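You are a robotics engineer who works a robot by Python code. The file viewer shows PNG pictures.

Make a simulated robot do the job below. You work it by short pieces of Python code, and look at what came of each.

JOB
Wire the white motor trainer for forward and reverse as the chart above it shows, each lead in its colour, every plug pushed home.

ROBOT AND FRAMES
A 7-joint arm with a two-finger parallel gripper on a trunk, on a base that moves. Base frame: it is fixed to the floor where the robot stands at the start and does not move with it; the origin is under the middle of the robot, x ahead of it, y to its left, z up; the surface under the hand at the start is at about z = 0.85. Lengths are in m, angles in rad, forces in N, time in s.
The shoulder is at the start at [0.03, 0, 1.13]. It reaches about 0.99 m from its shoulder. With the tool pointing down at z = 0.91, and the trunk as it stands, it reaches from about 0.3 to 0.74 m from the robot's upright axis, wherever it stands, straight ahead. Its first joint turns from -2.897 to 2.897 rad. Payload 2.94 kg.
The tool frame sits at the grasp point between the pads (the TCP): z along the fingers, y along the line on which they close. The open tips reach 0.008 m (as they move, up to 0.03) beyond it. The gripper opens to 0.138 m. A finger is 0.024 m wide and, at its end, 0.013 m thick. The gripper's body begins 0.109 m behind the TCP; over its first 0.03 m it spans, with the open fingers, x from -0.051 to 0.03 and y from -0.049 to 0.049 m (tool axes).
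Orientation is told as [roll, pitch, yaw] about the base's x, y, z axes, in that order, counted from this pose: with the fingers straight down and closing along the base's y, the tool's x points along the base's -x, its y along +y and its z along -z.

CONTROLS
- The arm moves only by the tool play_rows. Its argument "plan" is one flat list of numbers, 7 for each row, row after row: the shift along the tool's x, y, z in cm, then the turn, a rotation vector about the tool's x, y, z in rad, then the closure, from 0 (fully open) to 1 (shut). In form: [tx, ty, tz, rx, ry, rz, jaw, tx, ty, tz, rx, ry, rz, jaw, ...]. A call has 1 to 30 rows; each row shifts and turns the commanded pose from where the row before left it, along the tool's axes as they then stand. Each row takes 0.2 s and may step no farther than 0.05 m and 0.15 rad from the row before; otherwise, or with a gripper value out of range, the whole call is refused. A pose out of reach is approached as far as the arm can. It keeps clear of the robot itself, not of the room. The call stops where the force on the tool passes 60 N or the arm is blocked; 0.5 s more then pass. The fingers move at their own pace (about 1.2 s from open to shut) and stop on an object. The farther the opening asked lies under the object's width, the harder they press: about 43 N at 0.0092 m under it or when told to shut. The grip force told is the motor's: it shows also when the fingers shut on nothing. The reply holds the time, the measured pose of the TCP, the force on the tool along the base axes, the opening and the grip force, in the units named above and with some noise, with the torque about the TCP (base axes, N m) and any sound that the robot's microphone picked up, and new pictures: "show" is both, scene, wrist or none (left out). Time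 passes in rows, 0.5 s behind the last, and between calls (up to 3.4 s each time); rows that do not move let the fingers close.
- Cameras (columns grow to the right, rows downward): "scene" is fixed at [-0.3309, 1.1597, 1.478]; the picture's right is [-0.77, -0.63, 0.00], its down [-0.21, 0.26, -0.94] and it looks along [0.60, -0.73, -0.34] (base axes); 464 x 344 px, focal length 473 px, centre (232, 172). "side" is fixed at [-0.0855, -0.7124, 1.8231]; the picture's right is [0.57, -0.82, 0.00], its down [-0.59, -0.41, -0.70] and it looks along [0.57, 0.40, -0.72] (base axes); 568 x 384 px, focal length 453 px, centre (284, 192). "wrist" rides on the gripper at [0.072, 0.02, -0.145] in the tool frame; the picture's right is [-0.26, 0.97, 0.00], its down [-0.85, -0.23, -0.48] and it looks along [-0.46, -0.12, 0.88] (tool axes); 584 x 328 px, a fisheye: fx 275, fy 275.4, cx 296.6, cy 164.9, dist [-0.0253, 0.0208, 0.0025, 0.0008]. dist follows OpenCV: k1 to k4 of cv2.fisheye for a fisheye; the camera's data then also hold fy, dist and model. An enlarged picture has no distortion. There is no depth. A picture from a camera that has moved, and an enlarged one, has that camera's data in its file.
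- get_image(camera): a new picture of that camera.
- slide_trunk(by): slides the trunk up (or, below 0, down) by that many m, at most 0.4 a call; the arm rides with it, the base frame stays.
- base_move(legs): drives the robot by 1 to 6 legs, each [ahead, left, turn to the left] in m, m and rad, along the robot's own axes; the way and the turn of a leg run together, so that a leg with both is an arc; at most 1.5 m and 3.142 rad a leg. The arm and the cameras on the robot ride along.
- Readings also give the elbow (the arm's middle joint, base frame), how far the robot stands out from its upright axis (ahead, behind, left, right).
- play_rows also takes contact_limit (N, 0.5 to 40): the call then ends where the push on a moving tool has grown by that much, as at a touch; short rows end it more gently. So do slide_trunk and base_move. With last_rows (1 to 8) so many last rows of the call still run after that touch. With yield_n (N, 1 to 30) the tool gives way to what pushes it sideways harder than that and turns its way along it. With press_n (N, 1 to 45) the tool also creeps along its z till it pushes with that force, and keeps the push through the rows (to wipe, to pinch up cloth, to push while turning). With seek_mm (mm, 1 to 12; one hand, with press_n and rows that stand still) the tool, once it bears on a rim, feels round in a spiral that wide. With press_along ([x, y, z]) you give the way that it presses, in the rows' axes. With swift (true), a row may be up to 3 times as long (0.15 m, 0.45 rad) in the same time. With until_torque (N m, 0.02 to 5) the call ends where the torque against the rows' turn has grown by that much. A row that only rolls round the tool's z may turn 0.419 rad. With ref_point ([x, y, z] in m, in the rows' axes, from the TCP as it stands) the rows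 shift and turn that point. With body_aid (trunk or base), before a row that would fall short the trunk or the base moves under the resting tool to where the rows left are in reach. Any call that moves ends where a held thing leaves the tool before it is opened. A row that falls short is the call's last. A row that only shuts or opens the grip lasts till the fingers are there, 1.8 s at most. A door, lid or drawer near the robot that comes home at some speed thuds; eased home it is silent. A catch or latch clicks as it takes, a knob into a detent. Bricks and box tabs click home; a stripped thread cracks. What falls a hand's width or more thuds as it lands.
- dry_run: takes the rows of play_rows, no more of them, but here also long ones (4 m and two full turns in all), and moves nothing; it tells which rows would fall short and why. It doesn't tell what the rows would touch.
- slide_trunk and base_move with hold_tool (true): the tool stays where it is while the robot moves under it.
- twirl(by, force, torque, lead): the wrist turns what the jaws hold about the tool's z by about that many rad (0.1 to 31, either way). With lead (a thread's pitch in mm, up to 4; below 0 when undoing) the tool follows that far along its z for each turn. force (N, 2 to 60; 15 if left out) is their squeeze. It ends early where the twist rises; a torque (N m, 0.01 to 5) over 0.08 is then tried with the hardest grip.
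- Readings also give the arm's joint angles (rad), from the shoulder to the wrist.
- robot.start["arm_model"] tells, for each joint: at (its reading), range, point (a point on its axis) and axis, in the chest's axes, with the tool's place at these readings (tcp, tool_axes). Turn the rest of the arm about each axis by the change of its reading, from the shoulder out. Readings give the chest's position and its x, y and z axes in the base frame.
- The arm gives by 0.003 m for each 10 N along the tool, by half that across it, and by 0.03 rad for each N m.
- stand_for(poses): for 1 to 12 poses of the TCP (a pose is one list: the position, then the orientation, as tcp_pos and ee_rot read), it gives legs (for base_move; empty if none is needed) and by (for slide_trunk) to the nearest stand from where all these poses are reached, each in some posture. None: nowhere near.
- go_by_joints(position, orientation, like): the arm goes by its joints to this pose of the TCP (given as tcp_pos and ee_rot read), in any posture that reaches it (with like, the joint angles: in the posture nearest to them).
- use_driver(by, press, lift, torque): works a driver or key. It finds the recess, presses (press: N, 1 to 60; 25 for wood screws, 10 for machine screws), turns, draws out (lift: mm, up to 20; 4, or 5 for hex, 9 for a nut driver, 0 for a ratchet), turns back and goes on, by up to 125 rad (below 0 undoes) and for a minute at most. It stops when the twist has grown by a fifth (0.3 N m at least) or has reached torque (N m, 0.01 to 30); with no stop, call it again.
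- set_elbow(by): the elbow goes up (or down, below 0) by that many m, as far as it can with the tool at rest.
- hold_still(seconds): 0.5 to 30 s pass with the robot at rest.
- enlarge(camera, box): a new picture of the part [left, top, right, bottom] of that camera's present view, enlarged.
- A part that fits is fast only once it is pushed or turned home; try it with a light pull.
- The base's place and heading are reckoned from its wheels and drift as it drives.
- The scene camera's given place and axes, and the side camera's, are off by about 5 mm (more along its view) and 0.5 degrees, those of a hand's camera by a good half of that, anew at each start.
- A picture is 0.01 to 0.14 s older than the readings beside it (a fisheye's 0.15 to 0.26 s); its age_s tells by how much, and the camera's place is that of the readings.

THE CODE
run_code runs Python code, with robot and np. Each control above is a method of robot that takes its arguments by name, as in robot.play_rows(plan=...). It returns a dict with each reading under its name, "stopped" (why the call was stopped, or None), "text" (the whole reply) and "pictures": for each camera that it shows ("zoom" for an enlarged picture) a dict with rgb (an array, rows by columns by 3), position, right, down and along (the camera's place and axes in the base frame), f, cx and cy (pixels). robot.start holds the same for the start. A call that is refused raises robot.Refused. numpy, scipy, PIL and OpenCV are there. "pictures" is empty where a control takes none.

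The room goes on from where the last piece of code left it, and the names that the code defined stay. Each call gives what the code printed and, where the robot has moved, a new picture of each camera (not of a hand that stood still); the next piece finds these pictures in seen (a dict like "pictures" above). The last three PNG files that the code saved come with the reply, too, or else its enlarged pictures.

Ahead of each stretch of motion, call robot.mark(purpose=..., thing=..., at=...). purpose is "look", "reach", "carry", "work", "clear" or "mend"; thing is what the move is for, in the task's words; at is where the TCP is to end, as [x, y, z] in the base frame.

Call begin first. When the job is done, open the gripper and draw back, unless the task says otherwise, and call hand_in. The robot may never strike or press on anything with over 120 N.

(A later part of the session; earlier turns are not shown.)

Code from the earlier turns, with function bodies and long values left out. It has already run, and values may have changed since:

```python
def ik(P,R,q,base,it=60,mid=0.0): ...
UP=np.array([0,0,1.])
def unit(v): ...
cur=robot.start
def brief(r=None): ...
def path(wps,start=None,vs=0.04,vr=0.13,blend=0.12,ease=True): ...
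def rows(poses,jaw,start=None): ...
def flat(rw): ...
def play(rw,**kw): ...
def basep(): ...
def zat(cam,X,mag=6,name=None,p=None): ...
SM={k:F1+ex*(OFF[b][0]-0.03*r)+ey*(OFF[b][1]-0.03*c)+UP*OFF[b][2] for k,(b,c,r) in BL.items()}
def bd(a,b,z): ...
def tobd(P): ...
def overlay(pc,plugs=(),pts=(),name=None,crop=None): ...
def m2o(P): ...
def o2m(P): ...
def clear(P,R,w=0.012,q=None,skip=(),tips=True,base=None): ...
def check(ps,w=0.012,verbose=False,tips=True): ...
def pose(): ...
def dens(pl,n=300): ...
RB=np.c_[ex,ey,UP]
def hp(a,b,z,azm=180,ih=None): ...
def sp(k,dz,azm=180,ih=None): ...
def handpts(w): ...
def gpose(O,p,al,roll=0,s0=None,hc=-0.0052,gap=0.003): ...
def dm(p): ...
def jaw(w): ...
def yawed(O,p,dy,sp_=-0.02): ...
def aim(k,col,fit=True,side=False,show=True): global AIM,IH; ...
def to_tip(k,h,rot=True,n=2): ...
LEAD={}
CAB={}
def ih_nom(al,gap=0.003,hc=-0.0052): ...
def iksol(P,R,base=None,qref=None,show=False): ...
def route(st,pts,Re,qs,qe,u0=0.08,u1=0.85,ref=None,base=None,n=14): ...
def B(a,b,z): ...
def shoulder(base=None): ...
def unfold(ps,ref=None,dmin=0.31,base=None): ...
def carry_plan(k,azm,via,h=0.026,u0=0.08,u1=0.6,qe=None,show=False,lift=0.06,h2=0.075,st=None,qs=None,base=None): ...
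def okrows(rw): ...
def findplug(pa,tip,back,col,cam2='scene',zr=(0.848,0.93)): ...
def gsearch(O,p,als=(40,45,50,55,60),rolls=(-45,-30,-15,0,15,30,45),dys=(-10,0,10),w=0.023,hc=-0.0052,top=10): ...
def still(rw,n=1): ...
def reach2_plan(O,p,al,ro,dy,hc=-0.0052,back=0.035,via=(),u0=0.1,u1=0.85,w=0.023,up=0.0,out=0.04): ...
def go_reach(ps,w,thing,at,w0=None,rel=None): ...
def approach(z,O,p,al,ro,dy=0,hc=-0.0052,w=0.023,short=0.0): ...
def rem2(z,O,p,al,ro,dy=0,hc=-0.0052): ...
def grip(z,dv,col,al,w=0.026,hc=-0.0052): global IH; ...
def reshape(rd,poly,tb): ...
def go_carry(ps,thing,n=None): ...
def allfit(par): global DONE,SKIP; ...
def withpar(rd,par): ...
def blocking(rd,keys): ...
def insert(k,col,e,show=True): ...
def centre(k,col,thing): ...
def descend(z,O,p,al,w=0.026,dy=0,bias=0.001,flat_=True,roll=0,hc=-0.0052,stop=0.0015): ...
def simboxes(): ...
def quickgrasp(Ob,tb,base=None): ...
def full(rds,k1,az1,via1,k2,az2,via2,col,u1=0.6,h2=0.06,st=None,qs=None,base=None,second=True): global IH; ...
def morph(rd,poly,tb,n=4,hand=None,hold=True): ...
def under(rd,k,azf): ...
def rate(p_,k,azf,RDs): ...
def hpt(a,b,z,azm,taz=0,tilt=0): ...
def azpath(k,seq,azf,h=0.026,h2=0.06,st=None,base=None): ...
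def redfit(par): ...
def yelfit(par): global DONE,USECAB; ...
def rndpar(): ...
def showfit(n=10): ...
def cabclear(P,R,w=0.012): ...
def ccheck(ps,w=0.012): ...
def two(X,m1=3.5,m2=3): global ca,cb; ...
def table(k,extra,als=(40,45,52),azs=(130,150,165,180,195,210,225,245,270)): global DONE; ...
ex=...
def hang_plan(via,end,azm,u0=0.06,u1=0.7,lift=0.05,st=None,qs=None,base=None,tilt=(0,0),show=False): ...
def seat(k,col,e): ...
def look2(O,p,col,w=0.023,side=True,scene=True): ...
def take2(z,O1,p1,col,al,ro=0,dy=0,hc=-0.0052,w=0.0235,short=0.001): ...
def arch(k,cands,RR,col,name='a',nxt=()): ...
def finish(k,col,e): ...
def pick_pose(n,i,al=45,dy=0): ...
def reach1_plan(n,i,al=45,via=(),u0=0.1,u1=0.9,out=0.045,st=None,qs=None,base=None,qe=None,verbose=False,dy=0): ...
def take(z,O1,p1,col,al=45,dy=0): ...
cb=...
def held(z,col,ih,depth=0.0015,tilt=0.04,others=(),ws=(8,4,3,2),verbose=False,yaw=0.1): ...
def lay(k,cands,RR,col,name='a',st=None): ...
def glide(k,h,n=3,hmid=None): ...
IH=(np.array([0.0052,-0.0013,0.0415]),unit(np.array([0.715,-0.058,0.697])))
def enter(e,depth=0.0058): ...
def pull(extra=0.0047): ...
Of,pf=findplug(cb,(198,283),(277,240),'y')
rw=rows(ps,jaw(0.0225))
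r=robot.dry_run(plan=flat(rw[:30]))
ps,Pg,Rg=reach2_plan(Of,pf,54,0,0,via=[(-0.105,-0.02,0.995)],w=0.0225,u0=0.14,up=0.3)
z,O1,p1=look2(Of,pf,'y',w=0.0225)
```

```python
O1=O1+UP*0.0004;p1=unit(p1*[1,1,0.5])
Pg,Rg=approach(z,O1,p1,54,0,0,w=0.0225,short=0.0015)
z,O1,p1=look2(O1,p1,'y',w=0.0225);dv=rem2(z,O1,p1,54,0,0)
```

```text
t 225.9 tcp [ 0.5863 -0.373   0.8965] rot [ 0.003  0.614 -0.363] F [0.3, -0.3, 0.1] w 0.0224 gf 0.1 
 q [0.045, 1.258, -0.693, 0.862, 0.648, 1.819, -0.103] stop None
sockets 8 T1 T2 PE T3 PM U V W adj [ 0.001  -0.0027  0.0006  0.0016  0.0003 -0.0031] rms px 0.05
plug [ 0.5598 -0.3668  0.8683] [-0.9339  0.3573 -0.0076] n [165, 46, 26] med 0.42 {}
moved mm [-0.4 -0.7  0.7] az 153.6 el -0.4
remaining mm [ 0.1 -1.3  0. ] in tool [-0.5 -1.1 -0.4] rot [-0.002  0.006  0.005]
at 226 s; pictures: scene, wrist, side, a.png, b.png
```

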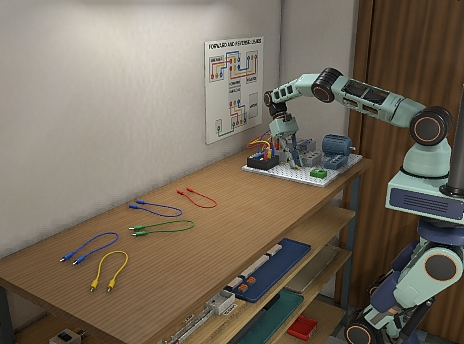

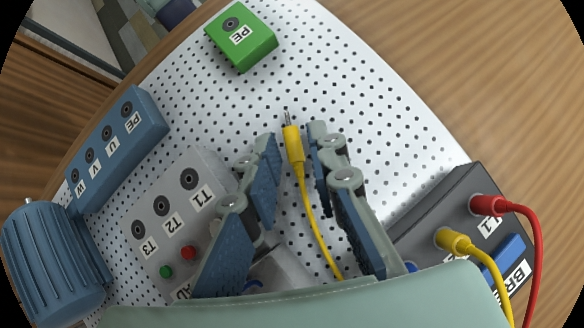

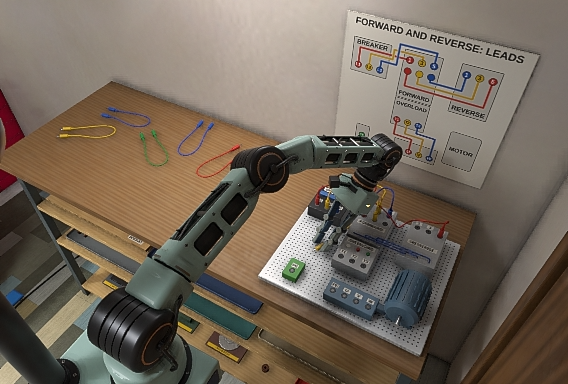

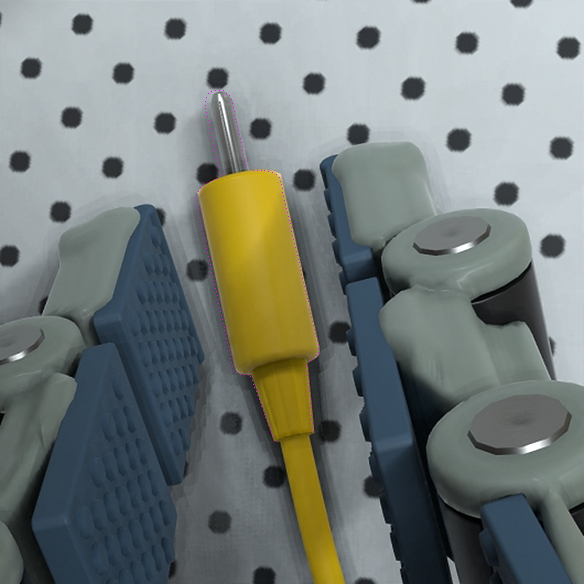

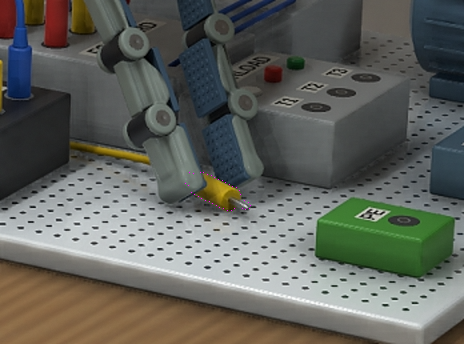

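```python
grip(z,dv+[0,0,-0.0007],'y',54,w=0.0225)
two(bd(-0.02,-0.02,0.94),6,5)
```

```text
t 226.8 tcp [ 0.5852 -0.3752  0.8954] rot [ 0.005  0.613 -0.363] F [-0.3, 0.4, 0.0] w 0.0122 gf 42.7 
 q [0.047, 1.26, -0.693, 0.86, 0.648, 1.817, -0.105] stop None
plug [ 0.5571 -0.3648  0.8684] [-0.9233  0.3838 -0.0162] n [144] med 0.03 {}
IH (array([0.0099, 0.0003, 0.0388]), array([0.8069, 0.0275, 0.5901])) nominal (array([0.0092, 0.    , 0.0385]), array([0.809 , 0.    , 0.5878]))
at 227 s; pictures: scene, wrist, side, a.png, b.png
```

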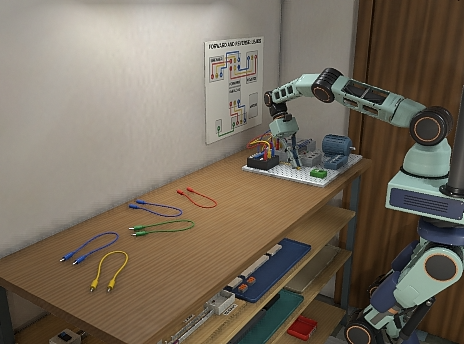

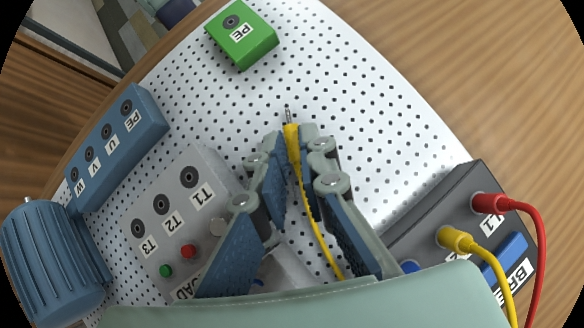

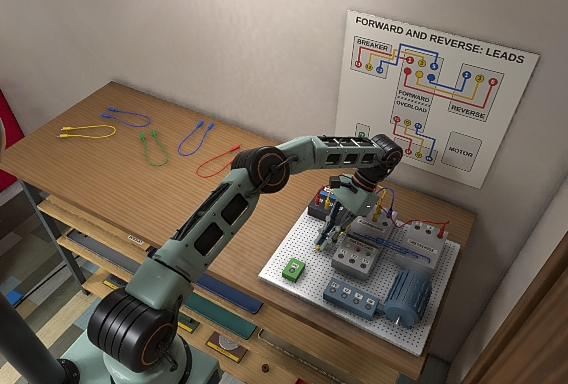

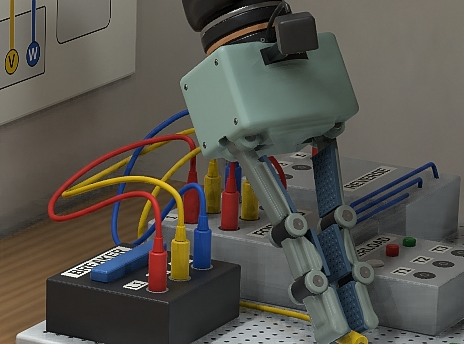

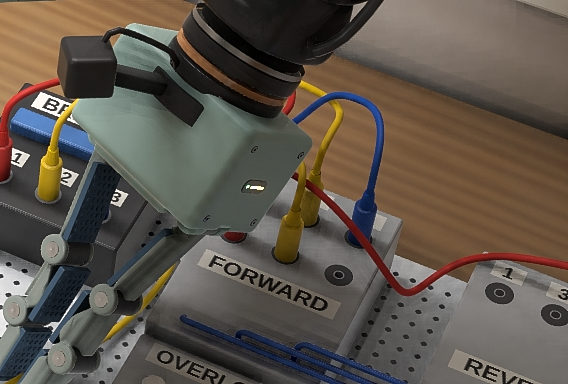

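```python
st0=pose()
ps=carry_plan('R3',160,[(-0.15,0.06,1.03),(-0.07,-0.02,1.17),(0.01,-0.13,1.09)],lift=0.05,u0=0.08,u1=0.5,h2=0.06,show=True)
check(ps[1:],verbose=True);ccheck(ps[1:]);Ft=SM['G3']+UP*0.036
print([np.linalg.norm(o2m(P+R@(IH[0]-IH[1]*0.036))-Ft).round(3).item() for P,R in ps])
zs=[(P+R@IH[0])[2] for P,R in ps];n=int(np.argmax(zs))+3;print(np.round(zs,3),n)
go_carry(ps[:n],'yellow lead, second plug to REVERSE 3')
ca=zat('scene',bd(-0.02,-0.06,1.05),mag=4,name='a');cb=zat('side',bd(-0.02,-0.06,1.05),mag=3.5,name='b')
```

```text
3.94 [ 0.87  0.74  0.37  1.8  -0.04 -0.28 -0.31]
    4.27 [ 1.17  0.89  0.8   1.8   0.59 -0.36 -1.19]
    4.43 [ 0.18  0.78 -0.53  1.8  -0.8  -0.51  0.89]
    4.63 [ 0.31  0.73 -0.35  1.8   2.41  0.44 -2.41]
    9.31 [ 1.01  0.79  0.57  1.8  -2.86  0.29  2.41]
rows 22 ik 0.0001 q_end [ 0.3   0.74 -0.36  1.8   2.4   0.44 -2.4 ] max dq 0.54 min clear 21 (0.0077, 'plugR5', (0.0, -0.019, 0.03)) end (0.0077, 'plugR5', (0.0, -0.019, 0.03))
[ 0.02  1.14 -0.72  0.93  0.63  1.83 -0.11] (0.0347, 'ovl', (-0.012, -0.019, 0.03))
[-0.03  1.02 -0.76  1.06  0.63  1.75 -0.13] (0.0562, 'ovl', (-0.012, -0.019, 0.03))
[-0.09  0.9  -0.8   1.21  0.63  1.63 -0.14] (0.0803, 'btn', (-0.012, -0.019, 0.03))
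[-0.16  0.78 -0.85  1.33  0.61  1.52 -0.15] (0.1002, 'wires', (-0.012, -0.019, 0.03))
[-0.25  0.67 -0.9   1.43  0.59  1.4  -0.15] (0.1181, 'plugL3', (-0.012, 0.019, 0.03))
[-0.32  0.58 -0.95  1.51  0.56  1.27 -0.16] (0.1355, 'plugL3', (-0.012, 0.019, 0.03))
[-0.4   0.5  -1.    1.58  0.53  1.14 -0.16] (0.1524, 'plugL3', (-0.012, 0.019, 0.03))
[-0.48  0.42 -1.04  1.66  0.5   1.   -0.17] (0.1682, 'plugL3', (0.012, 0.019, 0.03))
[-0.57  0.34 -1.09  1.74  0.45  0.84 -0.18] (0.1813, 'plugL3', (0.012, 0.019, 0.03))
[-0.66  0.26 -1.14  1.82  0.39  0.68 -0.18] (0.1925, 'plugG1', (0.012, 0.019, 0.03))
[-0.77  0.19 -1.2   1.9   0.32  0.51 -0.16] (0.2027, 'plugG1', (0.012, 0.019, 0.03))
[-0.88  0.12 -1.27  1.98  0.23  0.33 -0.13] (0.2131, 'plugG1', (0.012, 0.019, 0.03))
[-0.85  0.09 -1.24  2.02  0.24  0.2  -0.19] (0.2219, 'plugG1', (0.012, 0.019, 0.03))
[-0.42  0.12 -0.84  2.    0.56  0.14 -0.53] (0.2159, 'wall', (-0.012, 0.019, 0.03))
[-0.02  0.19 -0.49  1.94  0.9   0.14 -0.9 ] (0.196, 'wall', (-0.012, 0.019, 0.03))
[ 0.23  0.28 -0.27  1.87  1.12  0.14 -1.15] (0.1759, 'wall', (-0.012, 0.019, 0.03))
[ 0.4   0.37 -0.11  1.8   1.28  0.12 -1.35] (0.1587, 'wall', (-0.012, 0.019, 0.03))
[ 0.6   0.45  0.1   1.78  1.75  0.07 -1.89] (0.1331, 'plugR5', (0.012, -0.019, 0.03))
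[ 0.42  0.52 -0.16  1.79  2.09  0.21 -2.16] (0.0941, 'plugR5', (0.012, -0.019, 0.03))
[ 0.35  0.6  -0.27  1.8   2.24  0.31 -2.28] (0.0549, 'plugR5', (0.012, -0.019, 0.03))
[ 0.32  0.69 -0.34  1.8   2.35  0.4  -2.36] (0.0183, 'plugR5', (0.012, -0.019, 0.03))
[ 0.3   0.74 -0.36  1.8   2.4   0.44 -2.4 ] (0.0077, 'plugR5', (0.0, -0.019, 0.03))
  cables 21 (0.014, 'r2', (-0.012, -0.019, 0.03)) end (0.014, 'r2', (-0.012, -0.019, 0.03))
[0.148, 0.137, 0.132, 0.135, 0.144, 0.156, 0.167, 0.178, 0.19, 0.204, 0.218, 0.232, 0.245, 0.255, 0.251, 0.235, 0.221, 0.211, 0.195, 0.174, 0.158, 0.148, 0.144]
[0.889 0.923 0.952 0.978 1.003 1.027 1.048 1.067 1.084 1.101 1.117 1.132 1.147 1.159 1.156 1.139 1.119 1.097 1.067 1.03  0.992 0.953 0.933] 16
t 230.9 tcp [ 0.6784 -0.482   1.1709] rot [-0.06  -0.935 -0.21 ] F [1.8, 0.0, -1.3] w 0.0122 gf 42.6 
 q [-0.195, 0.215, -0.684, 1.932, 0.974, 0.169, -0.946] stop None
at 231 s; pictures: scene, wrist, side, a.png, b.png
```

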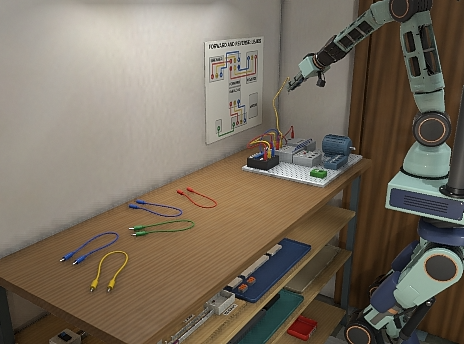

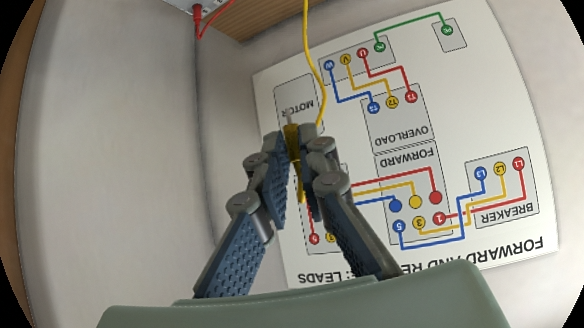

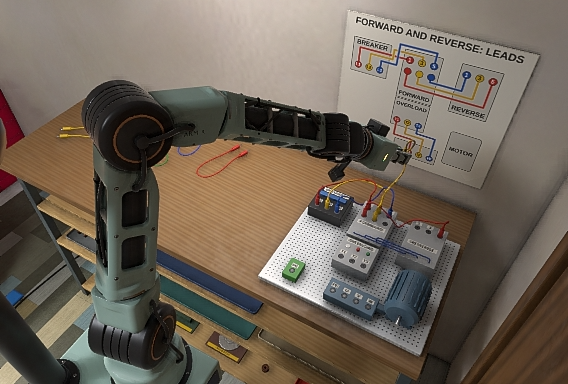

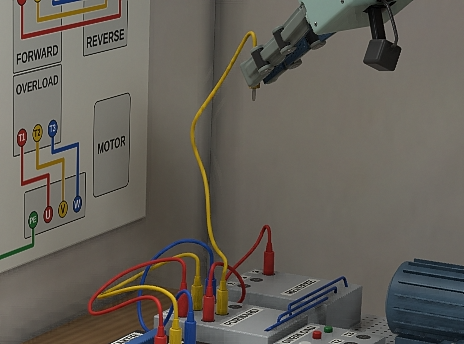

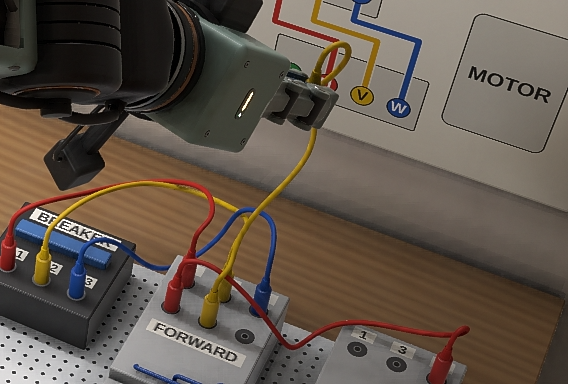

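```python
for a_ in (140,150,160):
    print(a_);iksol(*sp('R3',0.01,a_),show=True)
for a_,qe0 in [(150,[0.18,0.78,-0.53,1.8,-0.8,-0.51,0.89]),(160,[0.3,0.74,-0.36,1.8,2.4,0.44,-2.4]),(160,[0.87,0.74,0.37,1.8,-0.04,-0.28,-0.31])]:
    qe,er=ik(*sp('R3',0.024,a_),qe0,basep(),it=25)
    p2=carry_plan('R3',a_,[(-0.005,-0.13,1.08)],lift=0,u0=0.0,u1=0.7,h=0.024,h2=0.06,qe=qe);print(a_,qe.round(2));check(p2,verbose=True)
    print([(R@IH[1]@RB).round(2).tolist() for P,R in p2])
O,p=LEAD['bB'][1]
for al,dy in [(45,0),(42,5),(40,10)]:
    P,R=gpose(*yawed(m2o(O),dm(p),dy),al);print(al,dy,np.linalg.norm(P-R[:,2]*0.272-shoulder()));iksol(P,R,show=True)
```

```text
140
    1.88 [ 0.68  0.77  0.35  1.78  0.87 -0.53 -0.85]
    1.98 [ 0.03  0.81 -0.51  1.78  0.19 -0.25  0.27]
    2.29 [-0.32  1.11 -1.07  1.78  2.36  0.41 -1.51]
    3.11 [-0.19  0.95 -0.84  1.78 -0.48 -0.28  1.15]
    4.43 [-0.12  0.9  -0.73  1.78  2.86  0.25 -2.27]
    6.05 [ 0.45  0.74  0.05  1.78 -2.36  0.41  2.53]
    6.92 [ 0.07  0.8  -0.46  1.78 -2.86  0.25 -2.99]
150
    2.46 [ 0.44  0.73 -0.08  1.81  0.08 -0.33 -0.03]
    2.54 [ 1.07  0.9   0.78  1.81  0.72 -0.56 -1.15]
    2.59 [-0.22  1.05 -1.01  1.81  2.4   0.59 -1.77]
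    2.95 [ 0.08  0.81 -0.55  1.81 -0.44 -0.38  0.75]
    3.77 [ 0.08  0.81 -0.55  1.81  2.7   0.38 -2.4 ]
    6.96 [ 0.83  0.78  0.44  1.81 -2.58  0.42  2.37]
160
    2.58 [ 1.18  0.92  0.81  1.8   0.55 -0.38 -1.18]
    2.86 [ 0.32  0.76 -0.35  1.8   2.45  0.46 -2.45]
    2.86 [ 0.86  0.76  0.36  1.8  -0.05 -0.3  -0.3 ]
    3.5 [ 0.15  0.82 -0.57  1.8  -0.77 -0.55  0.9 ]
    8.67 [ 1.03  0.83  0.59  1.8  -2.86  0.32  2.38]
150 [ 0.04  0.8  -0.61  1.81 -0.53 -0.37  0.85]
rows 8 ik 0.0001 q_end [ 0.59  0.7   0.12  1.81  0.32 -0.32 -0.36] max dq 0.38 min clear 7 (0.0098, 'plugR5', (0.0, -0.019, 0.03)) end (0.0098, 'plugR5', (0.0, -0.019, 0.03))
[-0.32  0.28 -0.82  1.91  0.87  0.16 -0.78] (0.1899, 'wall', (-0.012, 0.019, 0.03))
[-0.44  0.44 -0.98  1.86  0.83  0.14 -0.6 ] (0.1705, 'plugF5', (0.012, 0.019, 0.03))
[-0.37  0.54 -0.91  1.83  0.89  0.04 -0.59] (0.1492, 'plugF5', (0.012, 0.019, 0.03))
[-0.06  0.51 -0.53  1.85  0.83 -0.16 -0.62] (0.1246, 'plugF5', (0.012, 0.019, 0.03))
[ 0.31  0.52 -0.15  1.85  0.56 -0.21 -0.47] (0.0892, 'plugR5', (0.012, -0.019, 0.03))
[ 0.52  0.58  0.04  1.82  0.39 -0.21 -0.38] (0.0521, 'plugR5', (0.012, -0.019, 0.03))
[ 0.58  0.66  0.1   1.81  0.34 -0.28 -0.37] (0.0192, 'plugR5', (0.012, -0.019, 0.03))
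[ 0.59  0.7   0.12  1.81  0.32 -0.32 -0.36] (0.0098, 'plugR5', (0.0, -0.019, 0.03))
[[-0.03, -0.03, -1.0], [-0.05, -0.08, -1.0], [-0.05, -0.13, -0.99], [-0.01, -0.14, -0.99], [0.01, -0.07, -1.0], [-0.0, 0.0, -1.0], [-0.0, 0.0, -1.0], [-0.0, 0.0, -1.0]]
160 [ 0.31  0.74 -0.36  1.8   2.4   0.44 -2.4 ]
rows 8 ik 0.0 q_end [ 0.26  0.75 -0.43  1.8   2.38  0.47 -2.34] max dq 0.47 min clear 7 (0.0072, 'plugR5', (0.0, -0.019, 0.03)) end (0.0072, 'plugR5', (0.0, -0.019, 0.03))
[-0.12  0.26 -0.65  1.88  1.01  0.23 -1.  ] (0.1878, 'plugG3', (0.012, 0.019, 0.03))
[ 0.03  0.36 -0.57  1.8   1.1   0.32 -1.11] (0.1669, 'plugF5', (0.012, 0.019, 0.03))
[ 0.16  0.44 -0.49  1.73  1.22  0.37 -1.25] (0.1491, 'plugF5', (0.012, 0.019, 0.03))
[ 0.29  0.48 -0.36  1.75  1.46  0.33 -1.52] (0.1185, 'plugR5', (0.012, -0.019, 0.03))
[ 0.35  0.53 -0.28  1.79  1.93  0.29 -1.99] (0.0831, 'plugR5', (0.012, -0.019, 0.03))
[ 0.3   0.62 -0.36  1.81  2.21  0.36 -2.23] (0.0478, 'plugR5', (0.012, -0.019, 0.03))
[ 0.27  0.71 -0.41  1.8   2.32  0.43 -2.3 ] (0.0156, 'plugR5', (0.012, -0.019, 0.03))
[ 0.26  0.75 -0.43  1.8   2.38  0.47 -2.34] (0.0072, 'plugR5', (0.0, -0.019, 0.03))
[[-0.03, 0.0, -1.0], [-0.07, 0.02, -1.0], [-0.07, 0.03, -1.0], [-0.05, 0.03, -1.0], [-0.01, 0.01, -1.0], [-0.0, 0.0, -1.0], [-0.0, 0.0, -1.0], [-0.0, 0.0, -1.0]]
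160 [ 0.87  0.74  0.37  1.8  -0.04 -0.27 -0.31]
rows 8 ik 0.0001 q_end [ 1.2   0.91  0.85  1.8   0.64 -0.38 -1.27] max dq 0.97 min clear 7 (0.0072, 'plugR5', (0.0, -0.019, 0.03)) end (0.0072, 'plugR5', (0.0, -0.019, 0.03))
[-0.26  0.28 -0.77  1.89  0.88  0.19 -0.85] (0.188, 'plugG3', (0.012, 0.019, 0.03))
[-0.27  0.41 -0.83  1.8   0.84  0.23 -0.81] (0.1647, 'plugF5', (0.012, 0.019, 0.03))
[-0.14  0.49 -0.74  1.73  0.88  0.24 -0.88] (0.1455, 'plugF5', (0.012, 0.019, 0.03))
[ 0.14  0.49 -0.43  1.75  1.04  0.15 -1.11] (0.1204, 'plugF5', (0.012, 0.019, 0.03))
[ 0.94  0.57  0.54  1.79  1.1  -0.15 -1.44] (0.0845, 'plugR5', (0.012, -0.019, 0.03))
[ 1.16  0.75  0.79  1.81  0.8  -0.27 -1.3 ] (0.0491, 'plugR5', (0.012, -0.019, 0.03))
[ 1.2   0.86  0.84  1.8   0.69 -0.34 -1.28] (0.0159, 'plugR5', (0.012, -0.019, 0.03))
[ 1.2   0.91  0.85  1.8   0.64 -0.38 -1.27] (0.0072, 'plugR5', (0.0, -0.019, 0.03))
[[-0.05, -0.05, -1.0], [-0.13, -0.11, -0.99], [-0.16, -0.13, -0.98], [-0.13, -0.1, -0.99], [-0.05, -0.04, -1.0], [-0.0, -0.0, -1.0], [-0.0, -0.0, -1.0], [-0.0, -0.0, -1.0]]
45 0 0.715172846496065
42 5 0.6994073638162841
    2.27 [-0.76  1.44 -0.66  0.59  0.39  0.42 -2.75]
    2.6 [-0.66  1.39 -0.28  0.59 -0.21  0.41 -2.48]
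    3.73 [-0.54  1.38  0.16  0.59  2.29 -0.48  0.91]
    3.85 [-0.51  1.39  0.26  0.59 -0.98  0.5  -2.19]
    4.73 [-0.85  1.55 -1.16  0.59 -2.04 -0.53  0.15]
    6.96 [-0.74  1.43 -0.59  0.59 -2.86 -0.42  0.44]
40 10 0.6883410896734243
    2.62 [-0.63  1.33 -0.21  0.72 -0.27  0.26 -2.55]
    3.41 [-0.74  1.37 -0.52  0.72  0.42  0.27 -2.97]
    3.52 [-0.5   1.33  0.17  0.72  2.19 -0.34  0.95]
    3.8 [-0.47  1.34  0.26  0.72 -1.09  0.37 -2.14]
    4.23 [-0.85  1.48 -0.95  0.72  1.16  0.39  2.97]
    4.28 [-0.8   1.42 -0.73  0.72 -2.32 -0.32 -0.04]
    5.32 [-0.63  1.33 -0.2   0.72  2.86 -0.27  0.6 ]
at 231 s; pictures: none, as the robot has not moved
```

```python
print(clear(*sp('R3',-0.001,160),skip=('rev','plugR5')))
w=[hp(-0.008,-0.13,1.08,172),hp(-0.004,-0.165,0.99,165),sp('R3',0.05,160),sp('R3',0.024,160)]
p2=path(w,vs=0.032);check(p2,verbose=True)
go_carry(p2,'yellow lead, second plug to REVERSE 3');e=aim('R3','y');zat('scene',bd(-0.02,-0.1,0.95),mag=7,name='c')
```

```text
(0.0199, 'motor', (0.03, -0.025, -0.109))
rows 9 ik 0.0 q_end [ 0.29  0.74 -0.39  1.8   2.39  0.45 -2.37] max dq 0.33 min clear 8 (0.0072, 'plugR5', (0.0, -0.019, 0.03)) end (0.0072, 'plugR5', (0.0, -0.019, 0.03))
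[ 0.02  0.23 -0.5   1.92  1.16  0.19 -1.19] (0.1889, 'plugG3', (0.012, 0.019, 0.03))
[ 0.23  0.3  -0.35  1.87  1.4   0.28 -1.51] (0.1708, 'plugF5', (0.012, 0.019, 0.03))
[ 0.33  0.38 -0.32  1.81  1.49  0.4  -1.67] (0.1539, 'plugF5', (0.012, 0.019, 0.03))
[ 0.38  0.45 -0.31  1.78  1.58  0.44 -1.78] (0.1339, 'plugR5', (0.012, -0.019, 0.03))
[ 0.4   0.51 -0.29  1.78  1.74  0.42 -1.92] (0.1029, 'plugR5', (0.012, -0.019, 0.03))
[ 0.4   0.57 -0.28  1.79  1.92  0.41 -2.07] (0.0717, 'plugR5', (0.012, -0.019, 0.03))
[ 0.37  0.63 -0.31  1.8   2.14  0.4  -2.23] (0.0411, 'plugR5', (0.012, -0.019, 0.03))
[ 0.3   0.7  -0.37  1.8   2.34  0.42 -2.34] (0.0144, 'plugR5', (0.012, -0.019, 0.03))
[ 0.29  0.74 -0.39  1.8   2.39  0.45 -2.37] (0.0072, 'plugR5', (0.0, -0.019, 0.03))
t 233.0 tcp [ 0.7272 -0.5798  0.9634] rot [-0.046 -0.947 -0.213] F [-0.4, -0.2, -0.1] w 0.0122 gf 42.8 
 q [0.218, 0.764, -0.48, 1.799, 2.37, 0.496, -2.302] stop None
sockets 3 R3 R1 G5 adj [-0.0004 -0.002  -0.0008 -0.0003  0.     -0.0013] rms px 0.03
plug [ 0.7502 -0.5903  0.9327] [-0.014  -0.0391 -0.9991] n [108, 10] med 0.04 {}
IH (array([0.01  , 0.0001, 0.0383]), array([ 0.8131, -0.0156,  0.5819])) tip-socket mm [-0.2 -1.1 13.1] axis [-0.018 -0.038 -0.999]
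at 238 s; pictures: scene, wrist, side, a.png, b.png, c.png
```

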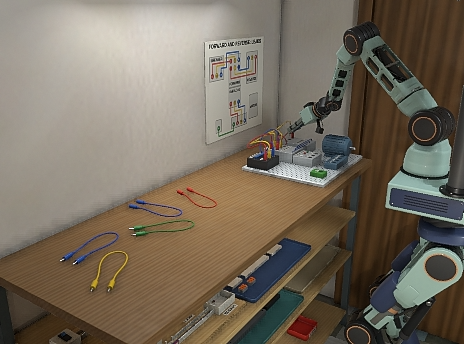

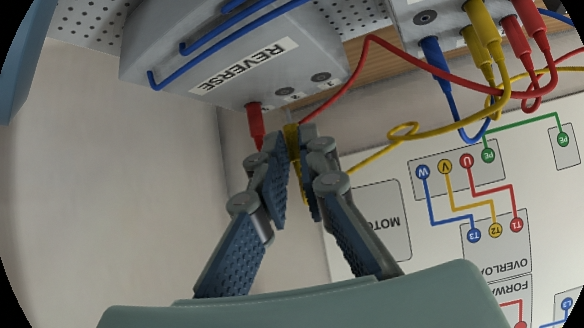

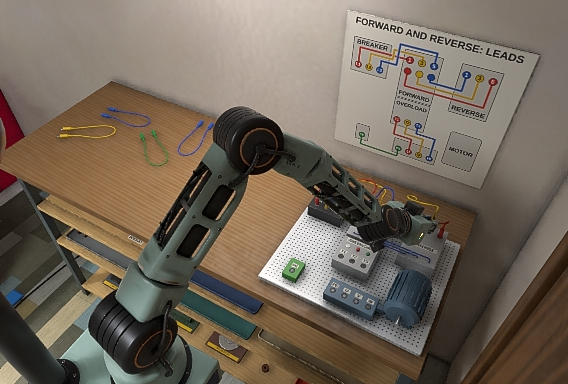

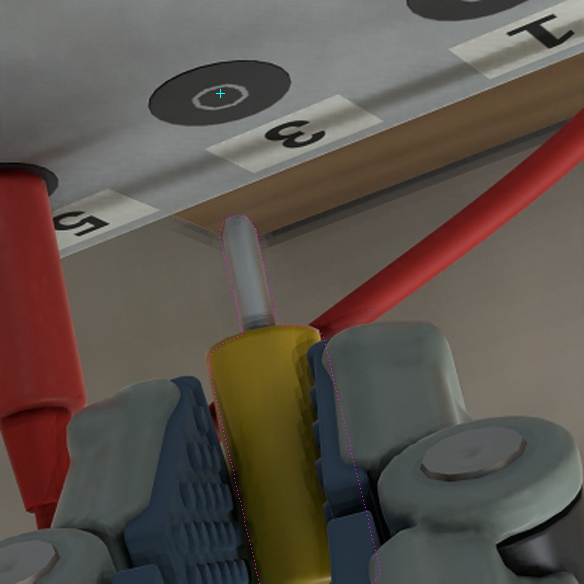

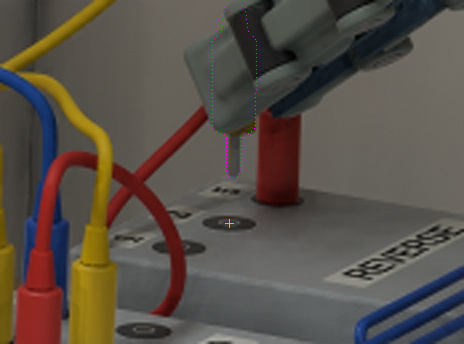

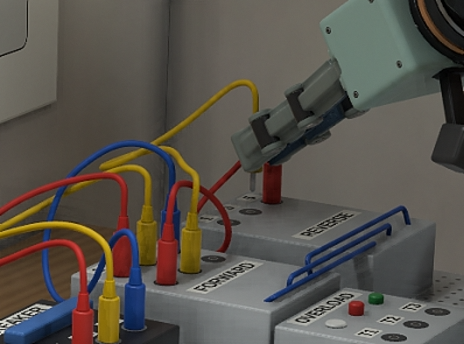

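```python
IH=(np.array([0.01,0.0002,0.0382]),unit(np.array([0.812,0.003,0.583])))
e=aim('R3','y',fit=False,show=False)
robot.mark(purpose='work',thing='yellow lead, second plug into REVERSE 3',at=list(map(float,pose()[0]-UP*0.026)))
play(still(to_tip('R3',0.0028,n=2)));brief();e=aim('R3','y',fit=False)
```

```text
sockets 3 R3 R1 G5 adj [-0.0003 -0.0019 -0.0008 -0.0002  0.0002 -0.0023] rms px 0.04
IH (array([0.01  , 0.0002, 0.0382]), array([0.8123, 0.003 , 0.5832])) tip-socket mm [-0.1 -0.8 13.2] axis [-0.01  -0.021 -1.   ]
t 239.7 tcp [ 0.7239 -0.5811  0.9531] rot [-0.002 -0.941 -0.247] F [0.2, 0.3, 0.5] w 0.0122 gf 43.1 
 q [0.236, 0.784, -0.469, 1.799, 2.365, 0.52, -2.286] stop None
sockets 3 R3 R1 G5 adj [ 0.0004 -0.0026 -0.0003  0.0002  0.0001  0.0007] rms px 0.06
IH (array([0.01  , 0.0002, 0.0382]), array([0.8123, 0.003 , 0.5832])) tip-socket mm [-1.8  0.3  1.9] axis [-0.006  0.005 -1.   ]
at 240 s; pictures: scene, wrist, side, a.png, b.png
```

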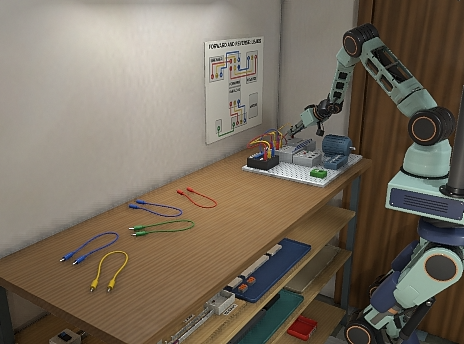

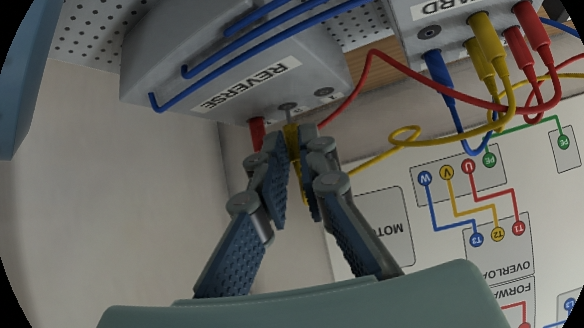

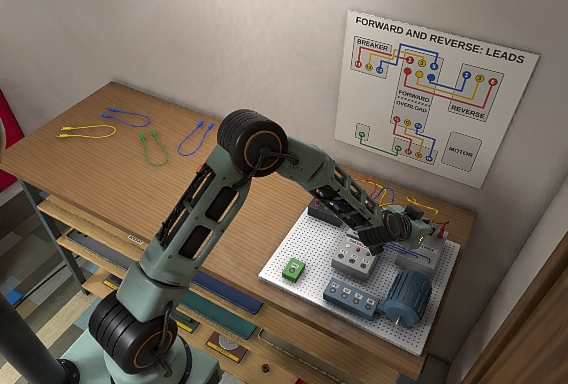

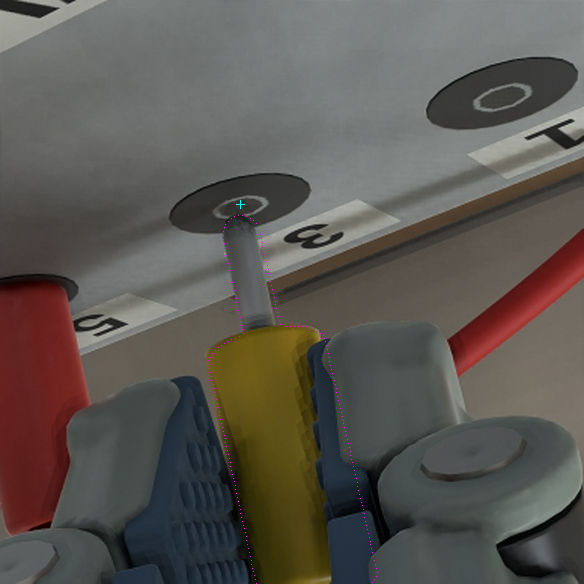

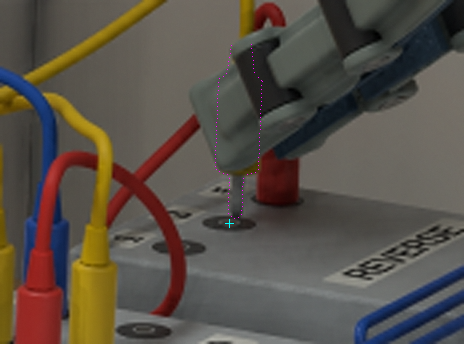

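```python
IH=(np.array([0.01,0.0,0.0382]),unit(np.array([0.812,-0.012,0.583])))
e=aim('R3','y',fit=False,show=False);ok=seat('R3','y',e)
```

```text
sockets 3 R3 R1 G5 adj [ 0.0004 -0.0027 -0.0003  0.0003  0.0002  0.0009] rms px 0.06
IH (array([0.01  , 0.    , 0.0382]), array([ 0.8123, -0.012 ,  0.5832])) tip-socket mm [-2.  -0.1  1.9] axis [-0.011 -0.009 -1.   ]
t 240.3 tcp [ 0.7257 -0.5821  0.9522] rot [-0.002 -0.941 -0.245] F [-0.3, 0.9, 0.0] w 0.0122 gf 42.9 
 q [0.234, 0.789, -0.469, 1.792, 2.367, 0.518, -2.285] stop None
sockets 3 R3 R1 G5 adj [-0.0002 -0.0026  0.0011  0.0001 -0.      0.0017] rms px 0.05
IH (array([0.01  , 0.    , 0.0382]), array([ 0.8123, -0.012 ,  0.5832])) tip-socket mm [-0.1 -0.1  0.8] axis [-0.012 -0.009 -1.   ]
t 243.1 tcp [ 0.7256 -0.5816  0.9484] rot [-0.002 -0.945 -0.246] F [0.0, 0.1, 1.6] w 0.0122 gf 43.2 
 q [0.23, 0.803, -0.475, 1.791, 2.381, 0.531, -2.293] stop None
sockets 3 R3 R1 G5 adj [-0.0002 -0.0011  0.0003 -0.0004  0.0003 -0.0017] rms px 0.06
IH (array([0.01  , 0.    , 0.0382]), array([ 0.8123, -0.012 ,  0.5832])) tip-socket mm [ 0.2 -0.5 -3.1] axis [-0.007 -0.01  -1.   ]
t 245.1 tcp [ 0.7256 -0.5808  0.9372] rot [-0.001 -0.961 -0.246] F [-0.9, 1.2, 12.8] w 0.0122 gf 42.6 
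 q [0.229, 0.833, -0.478, 1.792, 2.44, 0.565, -2.337] stop None
['heard: snap']
pull 0.0101 [1.44, 0.11, -0.76] []
sockets 2 R1 G5 adj [ 0.0002 -0.0008 -0.0009  0.      0.     -0.0004] rms px 0.0
IH (array([0.01  , 0.    , 0.0382]), array([ 0.8123, -0.012 ,  0.5832])) tip-socket mm [  0.5  -0.4 -13.9] axis [-0.01 -0.01 -1.  ]
HOME
at 246 s; pictures: scene, wrist, side, a.png, b.png
```

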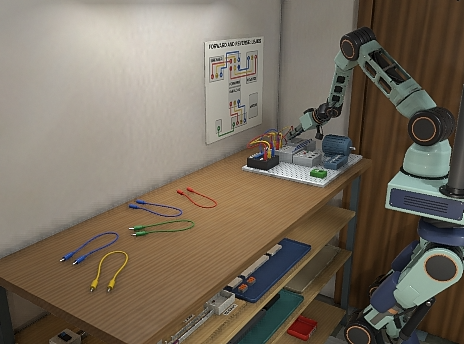

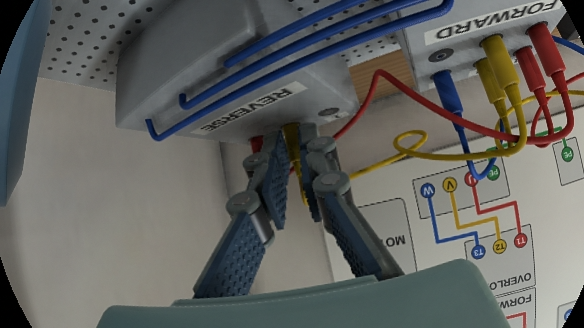

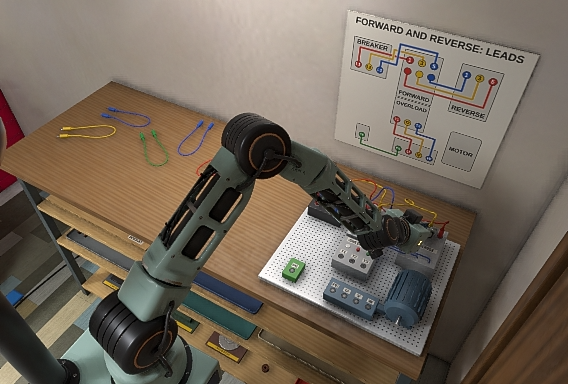

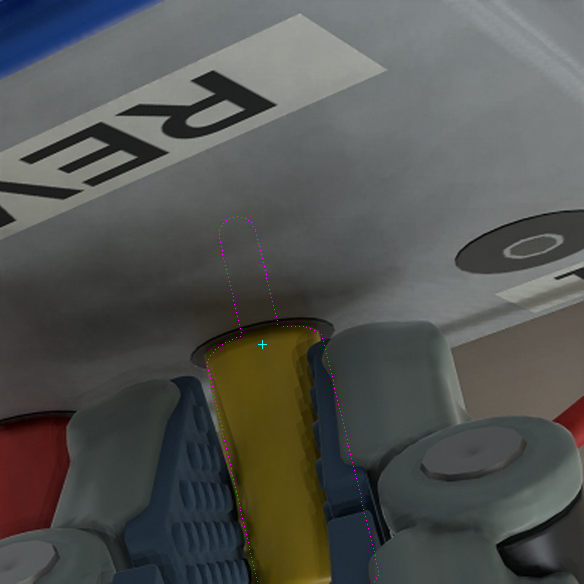

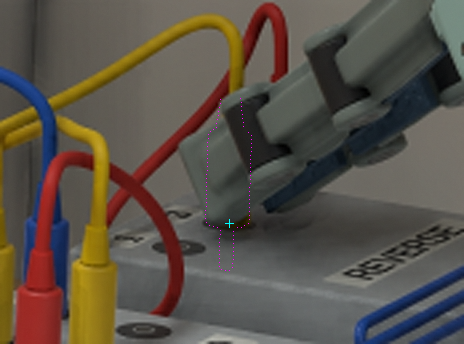

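```python
CAB['y2']=(np.array([(-0.03,-0.03,0.942),(-0.025,-0.032,0.965),(-0.01,-0.05,0.972),(0.02,-0.085,0.96),(0.06,-0.09,0.95),(0.05,-0.13,0.955),(0.015,-0.16,0.97),(0,-0.168,0.942)]),'y')
Pg,Rg=pick_pose('bB',1,40);print(np.linalg.norm(Pg-Rg[:,2]*0.272-shoulder()),clear(Pg,Rg,0.026,skip=('table',)))
qe,er=ik(Pg,Rg,[-0.66,1.39,-0.28,0.59,-0.21,0.41,-2.48],basep(),it=30);print(qe,er)
ps,Pg,Rg=reach1_plan('bB',1,40,via=[(-0.11,-0.09,1.04),(-0.09,0.25,1.06)],verbose=True,u0=0.06,qe=qe)
print([tobd(o2m(P)).round(3).tolist() for P,R in ps]);ccheck(ps[1:],0.026)
print([np.linalg.norm(P-R[:,2]*0.272-shoulder()).round(2).item() for P,R in ps])
rw=rows(ps+[(Pg,Rg)],jaw(0.026));print(okrows(rw),len(rw));r=robot.dry_run(plan=flat(rw[:30]));print(r['text'])
two(LEAD['bB'][1][0],8,8);overlay(cb,LEAD['bB'],name='b');overlay(ca,LEAD['bB'],name='a')
```

```text
0.702154004133583 (0.016, 'wall', (0.012, 0.026, 0.03))
[-0.7237  1.4342 -0.4127  0.5472 -0.2216  0.4528 -2.2952] 6.420941014359622e-06
rows 32 ik 0.0001 q_end [-0.78  1.33 -0.5   0.68 -0.08  0.43 -2.39] max dq 0.17 min clear 31 (0.0236, 'wall', (0.012, 0.026, 0.03)) end (0.0236, 'wall', (0.012, 0.026, 0.03))
[ 0.22  0.66 -0.49  1.94  2.3   0.55 -2.34] (0.0351, 'plugR3', (-0.012, -0.013, 0.03))
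[ 0.22  0.57 -0.5   2.    2.17  0.56 -2.35] (0.0526, 'motor', (0.014, -0.031, -0.016))
[ 0.24  0.49 -0.5   2.04  2.    0.56 -2.34] (0.0619, 'motor', (0.014, -0.028, 0.002))
[ 0.23  0.42 -0.5   2.06  1.84  0.57 -2.33] (0.0728, 'motor', (0.012, -0.026, 0.025))
[ 0.21  0.38 -0.5   2.07  1.72  0.57 -2.33] (0.0861, 'wires', (0.012, 0.026, 0.03))
[ 0.18  0.35 -0.49  2.08  1.63  0.56 -2.34] (0.0878, 'wires', (0.012, 0.026, 0.03))
[ 0.14  0.32 -0.48  2.09  1.54  0.55 -2.36] (0.0884, 'wires', (0.012, 0.026, 0.03))
[ 0.09  0.3  -0.47  2.09  1.45  0.53 -2.37] (0.092, 'plugL3', (0.012, 0.026, 0.03))
[ 0.05  0.28 -0.46  2.09  1.36  0.51 -2.36] (0.0875, 'plugL3', (0.012, 0.026, 0.03))
[-0.01  0.26 -0.45  2.09  1.26  0.49 -2.35] (0.0885, 'plugL3', (0.012, 0.026, 0.03))
[-0.07  0.25 -0.44  2.08  1.16  0.47 -2.33] (0.0891, 'plugL2', (0.012, 0.026, 0.03))
[-0.13  0.24 -0.43  2.07  1.05  0.45 -2.3 ] (0.0898, 'plugL1', (0.012, 0.026, 0.03))
[-0.2   0.23 -0.43  2.06  0.94  0.43 -2.26] (0.0936, 'plugL1', (0.012, 0.026, 0.03))
[-0.27  0.23 -0.43  2.04  0.82  0.42 -2.21] (0.1036, 'plugL1', (0.012, 0.026, 0.03))
[-0.35  0.24 -0.44  2.02  0.7   0.41 -2.16] (0.118, 'plugL1', (0.012, 0.026, 0.03))
[-0.43  0.26 -0.45  1.99  0.6   0.41 -2.12] (0.133, 'plugL1', (0.012, 0.026, 0.03))
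[-0.49  0.3  -0.45  1.94  0.51  0.4  -2.11] (0.1481, 'plugL1', (0.012, 0.026, 0.03))
[-0.54  0.35 -0.45  1.89  0.44  0.4  -2.11] (0.1597, 'table', (-0.012, 0.026, 0.03))
[-0.59  0.4  -0.45  1.83  0.38  0.4  -2.12] (0.1535, 'table', (-0.012, 0.026, 0.03))
[-0.63  0.46 -0.45  1.77  0.32  0.4  -2.14] (0.1475, 'table', (-0.012, 0.026, 0.03))
[-0.67  0.52 -0.46  1.71  0.27  0.4  -2.16] (0.1418, 'table', (-0.012, 0.026, 0.03))
[-0.71  0.58 -0.46  1.64  0.22  0.4  -2.19] (0.1364, 'table', (-0.012, 0.026, 0.03))
[-0.74  0.64 -0.47  1.57  0.17  0.39 -2.21] (0.1312, 'table', (-0.012, 0.026, 0.03))
[-0.77  0.7  -0.47  1.5   0.12  0.38 -2.25] (0.123, 'wall', (0.012, -0.026, 0.03))
[-0.8   0.76 -0.48  1.43  0.07  0.37 -2.28] (0.1114, 'wall', (0.012, -0.026, 0.03))
[-0.82  0.83 -0.48  1.36  0.03  0.36 -2.31] (0.0999, 'wall', (0.012, -0.026, 0.03))
[-0.84  0.89 -0.49  1.28 -0.01  0.34 -2.35] (0.0884, 'wall', (0.012, -0.026, 0.03))
[-0.85  0.97 -0.49  1.18 -0.05  0.34 -2.38] (0.0737, 'wall', (0.012, 0.026, 0.03))
[-0.84  1.06 -0.5   1.04 -0.08  0.36 -2.41] (0.0566, 'wall', (0.012, 0.026, 0.03))
[-0.82  1.16 -0.49  0.9  -0.08  0.39 -2.41] (0.0414, 'wall', (0.012, 0.026, 0.03))
[-0.79  1.27 -0.49  0.74 -0.08  0.43 -2.4 ] (0.0286, 'wall', (0.012, 0.026, 0.03))
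[-0.78  1.33 -0.5   0.68 -0.08  0.43 -2.39] (0.0236, 'wall', (0.012, 0.026, 0.03))
[[-0.034, -0.154, 0.95], [-0.057, -0.14, 0.975], [-0.076, -0.125, 0.998], [-0.092, -0.108, 1.017], [-0.102, -0.09, 1.031], [-0.107, -0.067, 1.04], [-0.107, -0.04, 1.043], [-0.105, -0.011, 1.045], [-0.104, 0.017, 1.046], [-0.102, 0.045, 1.048], [-0.1, 0.074, 1.05], [-0.099, 0.102, 1.051], [-0.097, 0.131, 1.053], [-0.095, 0.16, 1.055], [-0.094, 0.188, 1.056], [-0.092, 0.217, 1.058], [-0.087, 0.245, 1.057], [-0.078, 0.272, 1.054], [-0.066, 0.298, 1.049], [-0.053, 0.324, 1.044], [-0.04, 0.35, 1.038], [-0.027, 0.376, 1.032], [-0.014, 0.402, 1.026], [-0.001, 0.429, 1.02], [0.012, 0.455, 1.014], [0.025, 0.482, 1.008], [0.038, 0.509, 1.002], [0.051, 0.536, 0.997], [0.066, 0.564, 0.99], [0.081, 0.594, 0.982], [0.095, 0.616, 0.964], [0.107, 0.63, 0.937], [0.112, 0.631, 0.918]]
  cables 0 (0.038, 'y2', (-0.012, -0.013, 0.03)) end (0.424, 'r1', (-0.051, 0.05, -0.165))
[0.48, 0.46, 0.44, 0.43, 0.42, 0.42, 0.42, 0.42, 0.42, 0.42, 0.42, 0.42, 0.42, 0.43, 0.43, 0.44, 0.44, 0.46, 0.47, 0.49, 0.5, 0.52, 0.53, 0.55, 0.57, 0.58, 0.6, 0.61, 0.63, 0.65, 0.67, 0.69, 0.69]
True 34
every row is in reach
at 246 s; pictures: scene, wrist, side, b.png, a.png
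```

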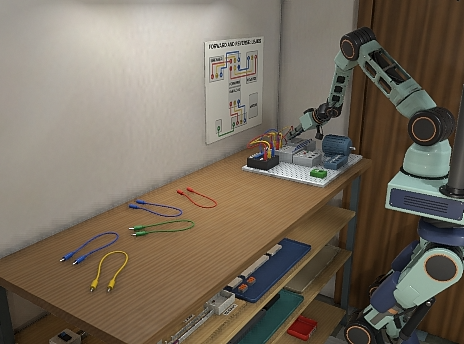

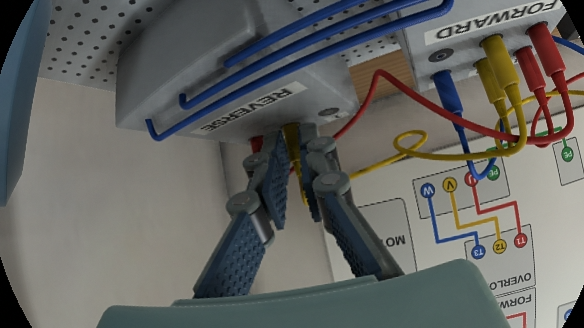

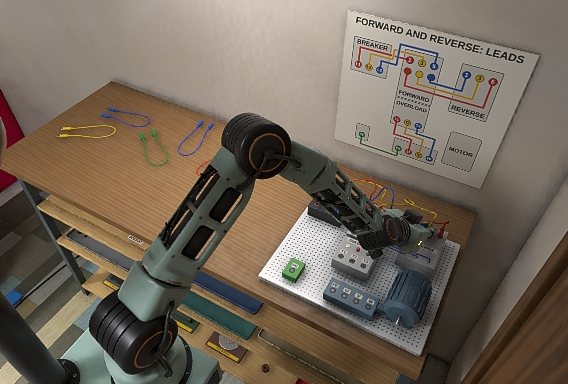

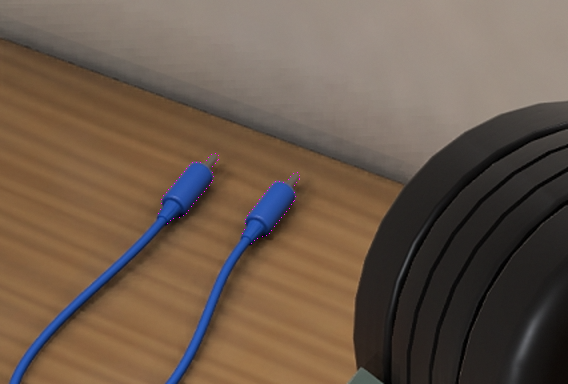

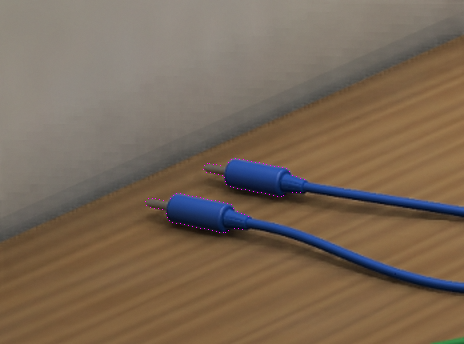

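```python
def reach1_plan(n,i,al=45,via=(),u0=0.1,u1=0.9,out=0.045,st=None,qs=None,base=None,qe=None,verbose=False,dy=0,vs=0.04,vr=0.13):
    Pg,Rg=pick_pose(n,i,al,dy);st=st or pose();qs=np.array(cur['joint angles']) if qs is None else qs
    qe=iksol(Pg,Rg,show=True,qref=qs,base=base) if qe is None else qe;Ppre=Pg+UP*0.035-Rg[:,2]*0.01
    w=route(st,([st[0]-st[1][:,2]*out+UP*0.008] if out else [])+[B(*v) for v in via]+[Ppre+UP*0.045-Rg[:,2]*0.02,Ppre],Rg,qs,qe,u0,u1,n=24,base=base)
    ps=path(unfold(w,base=base),blend=0.06,start=st,vs=vs,vr=vr);check(ps[1:],0.026,verbose=verbose);return ps,Pg,Rg
ps,Pg,Rg=reach1_plan('bB',1,40,via=[(-0.11,-0.09,1.04),(-0.09,0.25,1.06)],u0=0.04,u1=0.95,qe=qe,vs=0.048,vr=0.148)
rw=rows(ps,jaw(0.026));print(okrows(rw),len(rw),np.linalg.norm(rw[:,3:6],axis=1).max(),np.linalg.norm(rw[:,:3],axis=1).max())
print(robot.dry_run(plan=flat(rows(ps[3::4]+[ps[-1],(Pg+ex*0.004-UP*0.002,Rg)],jaw(0.026))))['text'])
```

```text
rows 27 ik 0.0001 q_end [-0.78  1.33 -0.5   0.68 -0.08  0.43 -2.39] max dq 0.18 min clear 26 (0.0236, 'wall', (0.012, 0.026, 0.03)) end (0.0236, 'wall', (0.012, 0.026, 0.03))
True 28 0.14399486605358142 3.7246056234826095
every row is in reach
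at 246 s; pictures: scene, wrist, side
```

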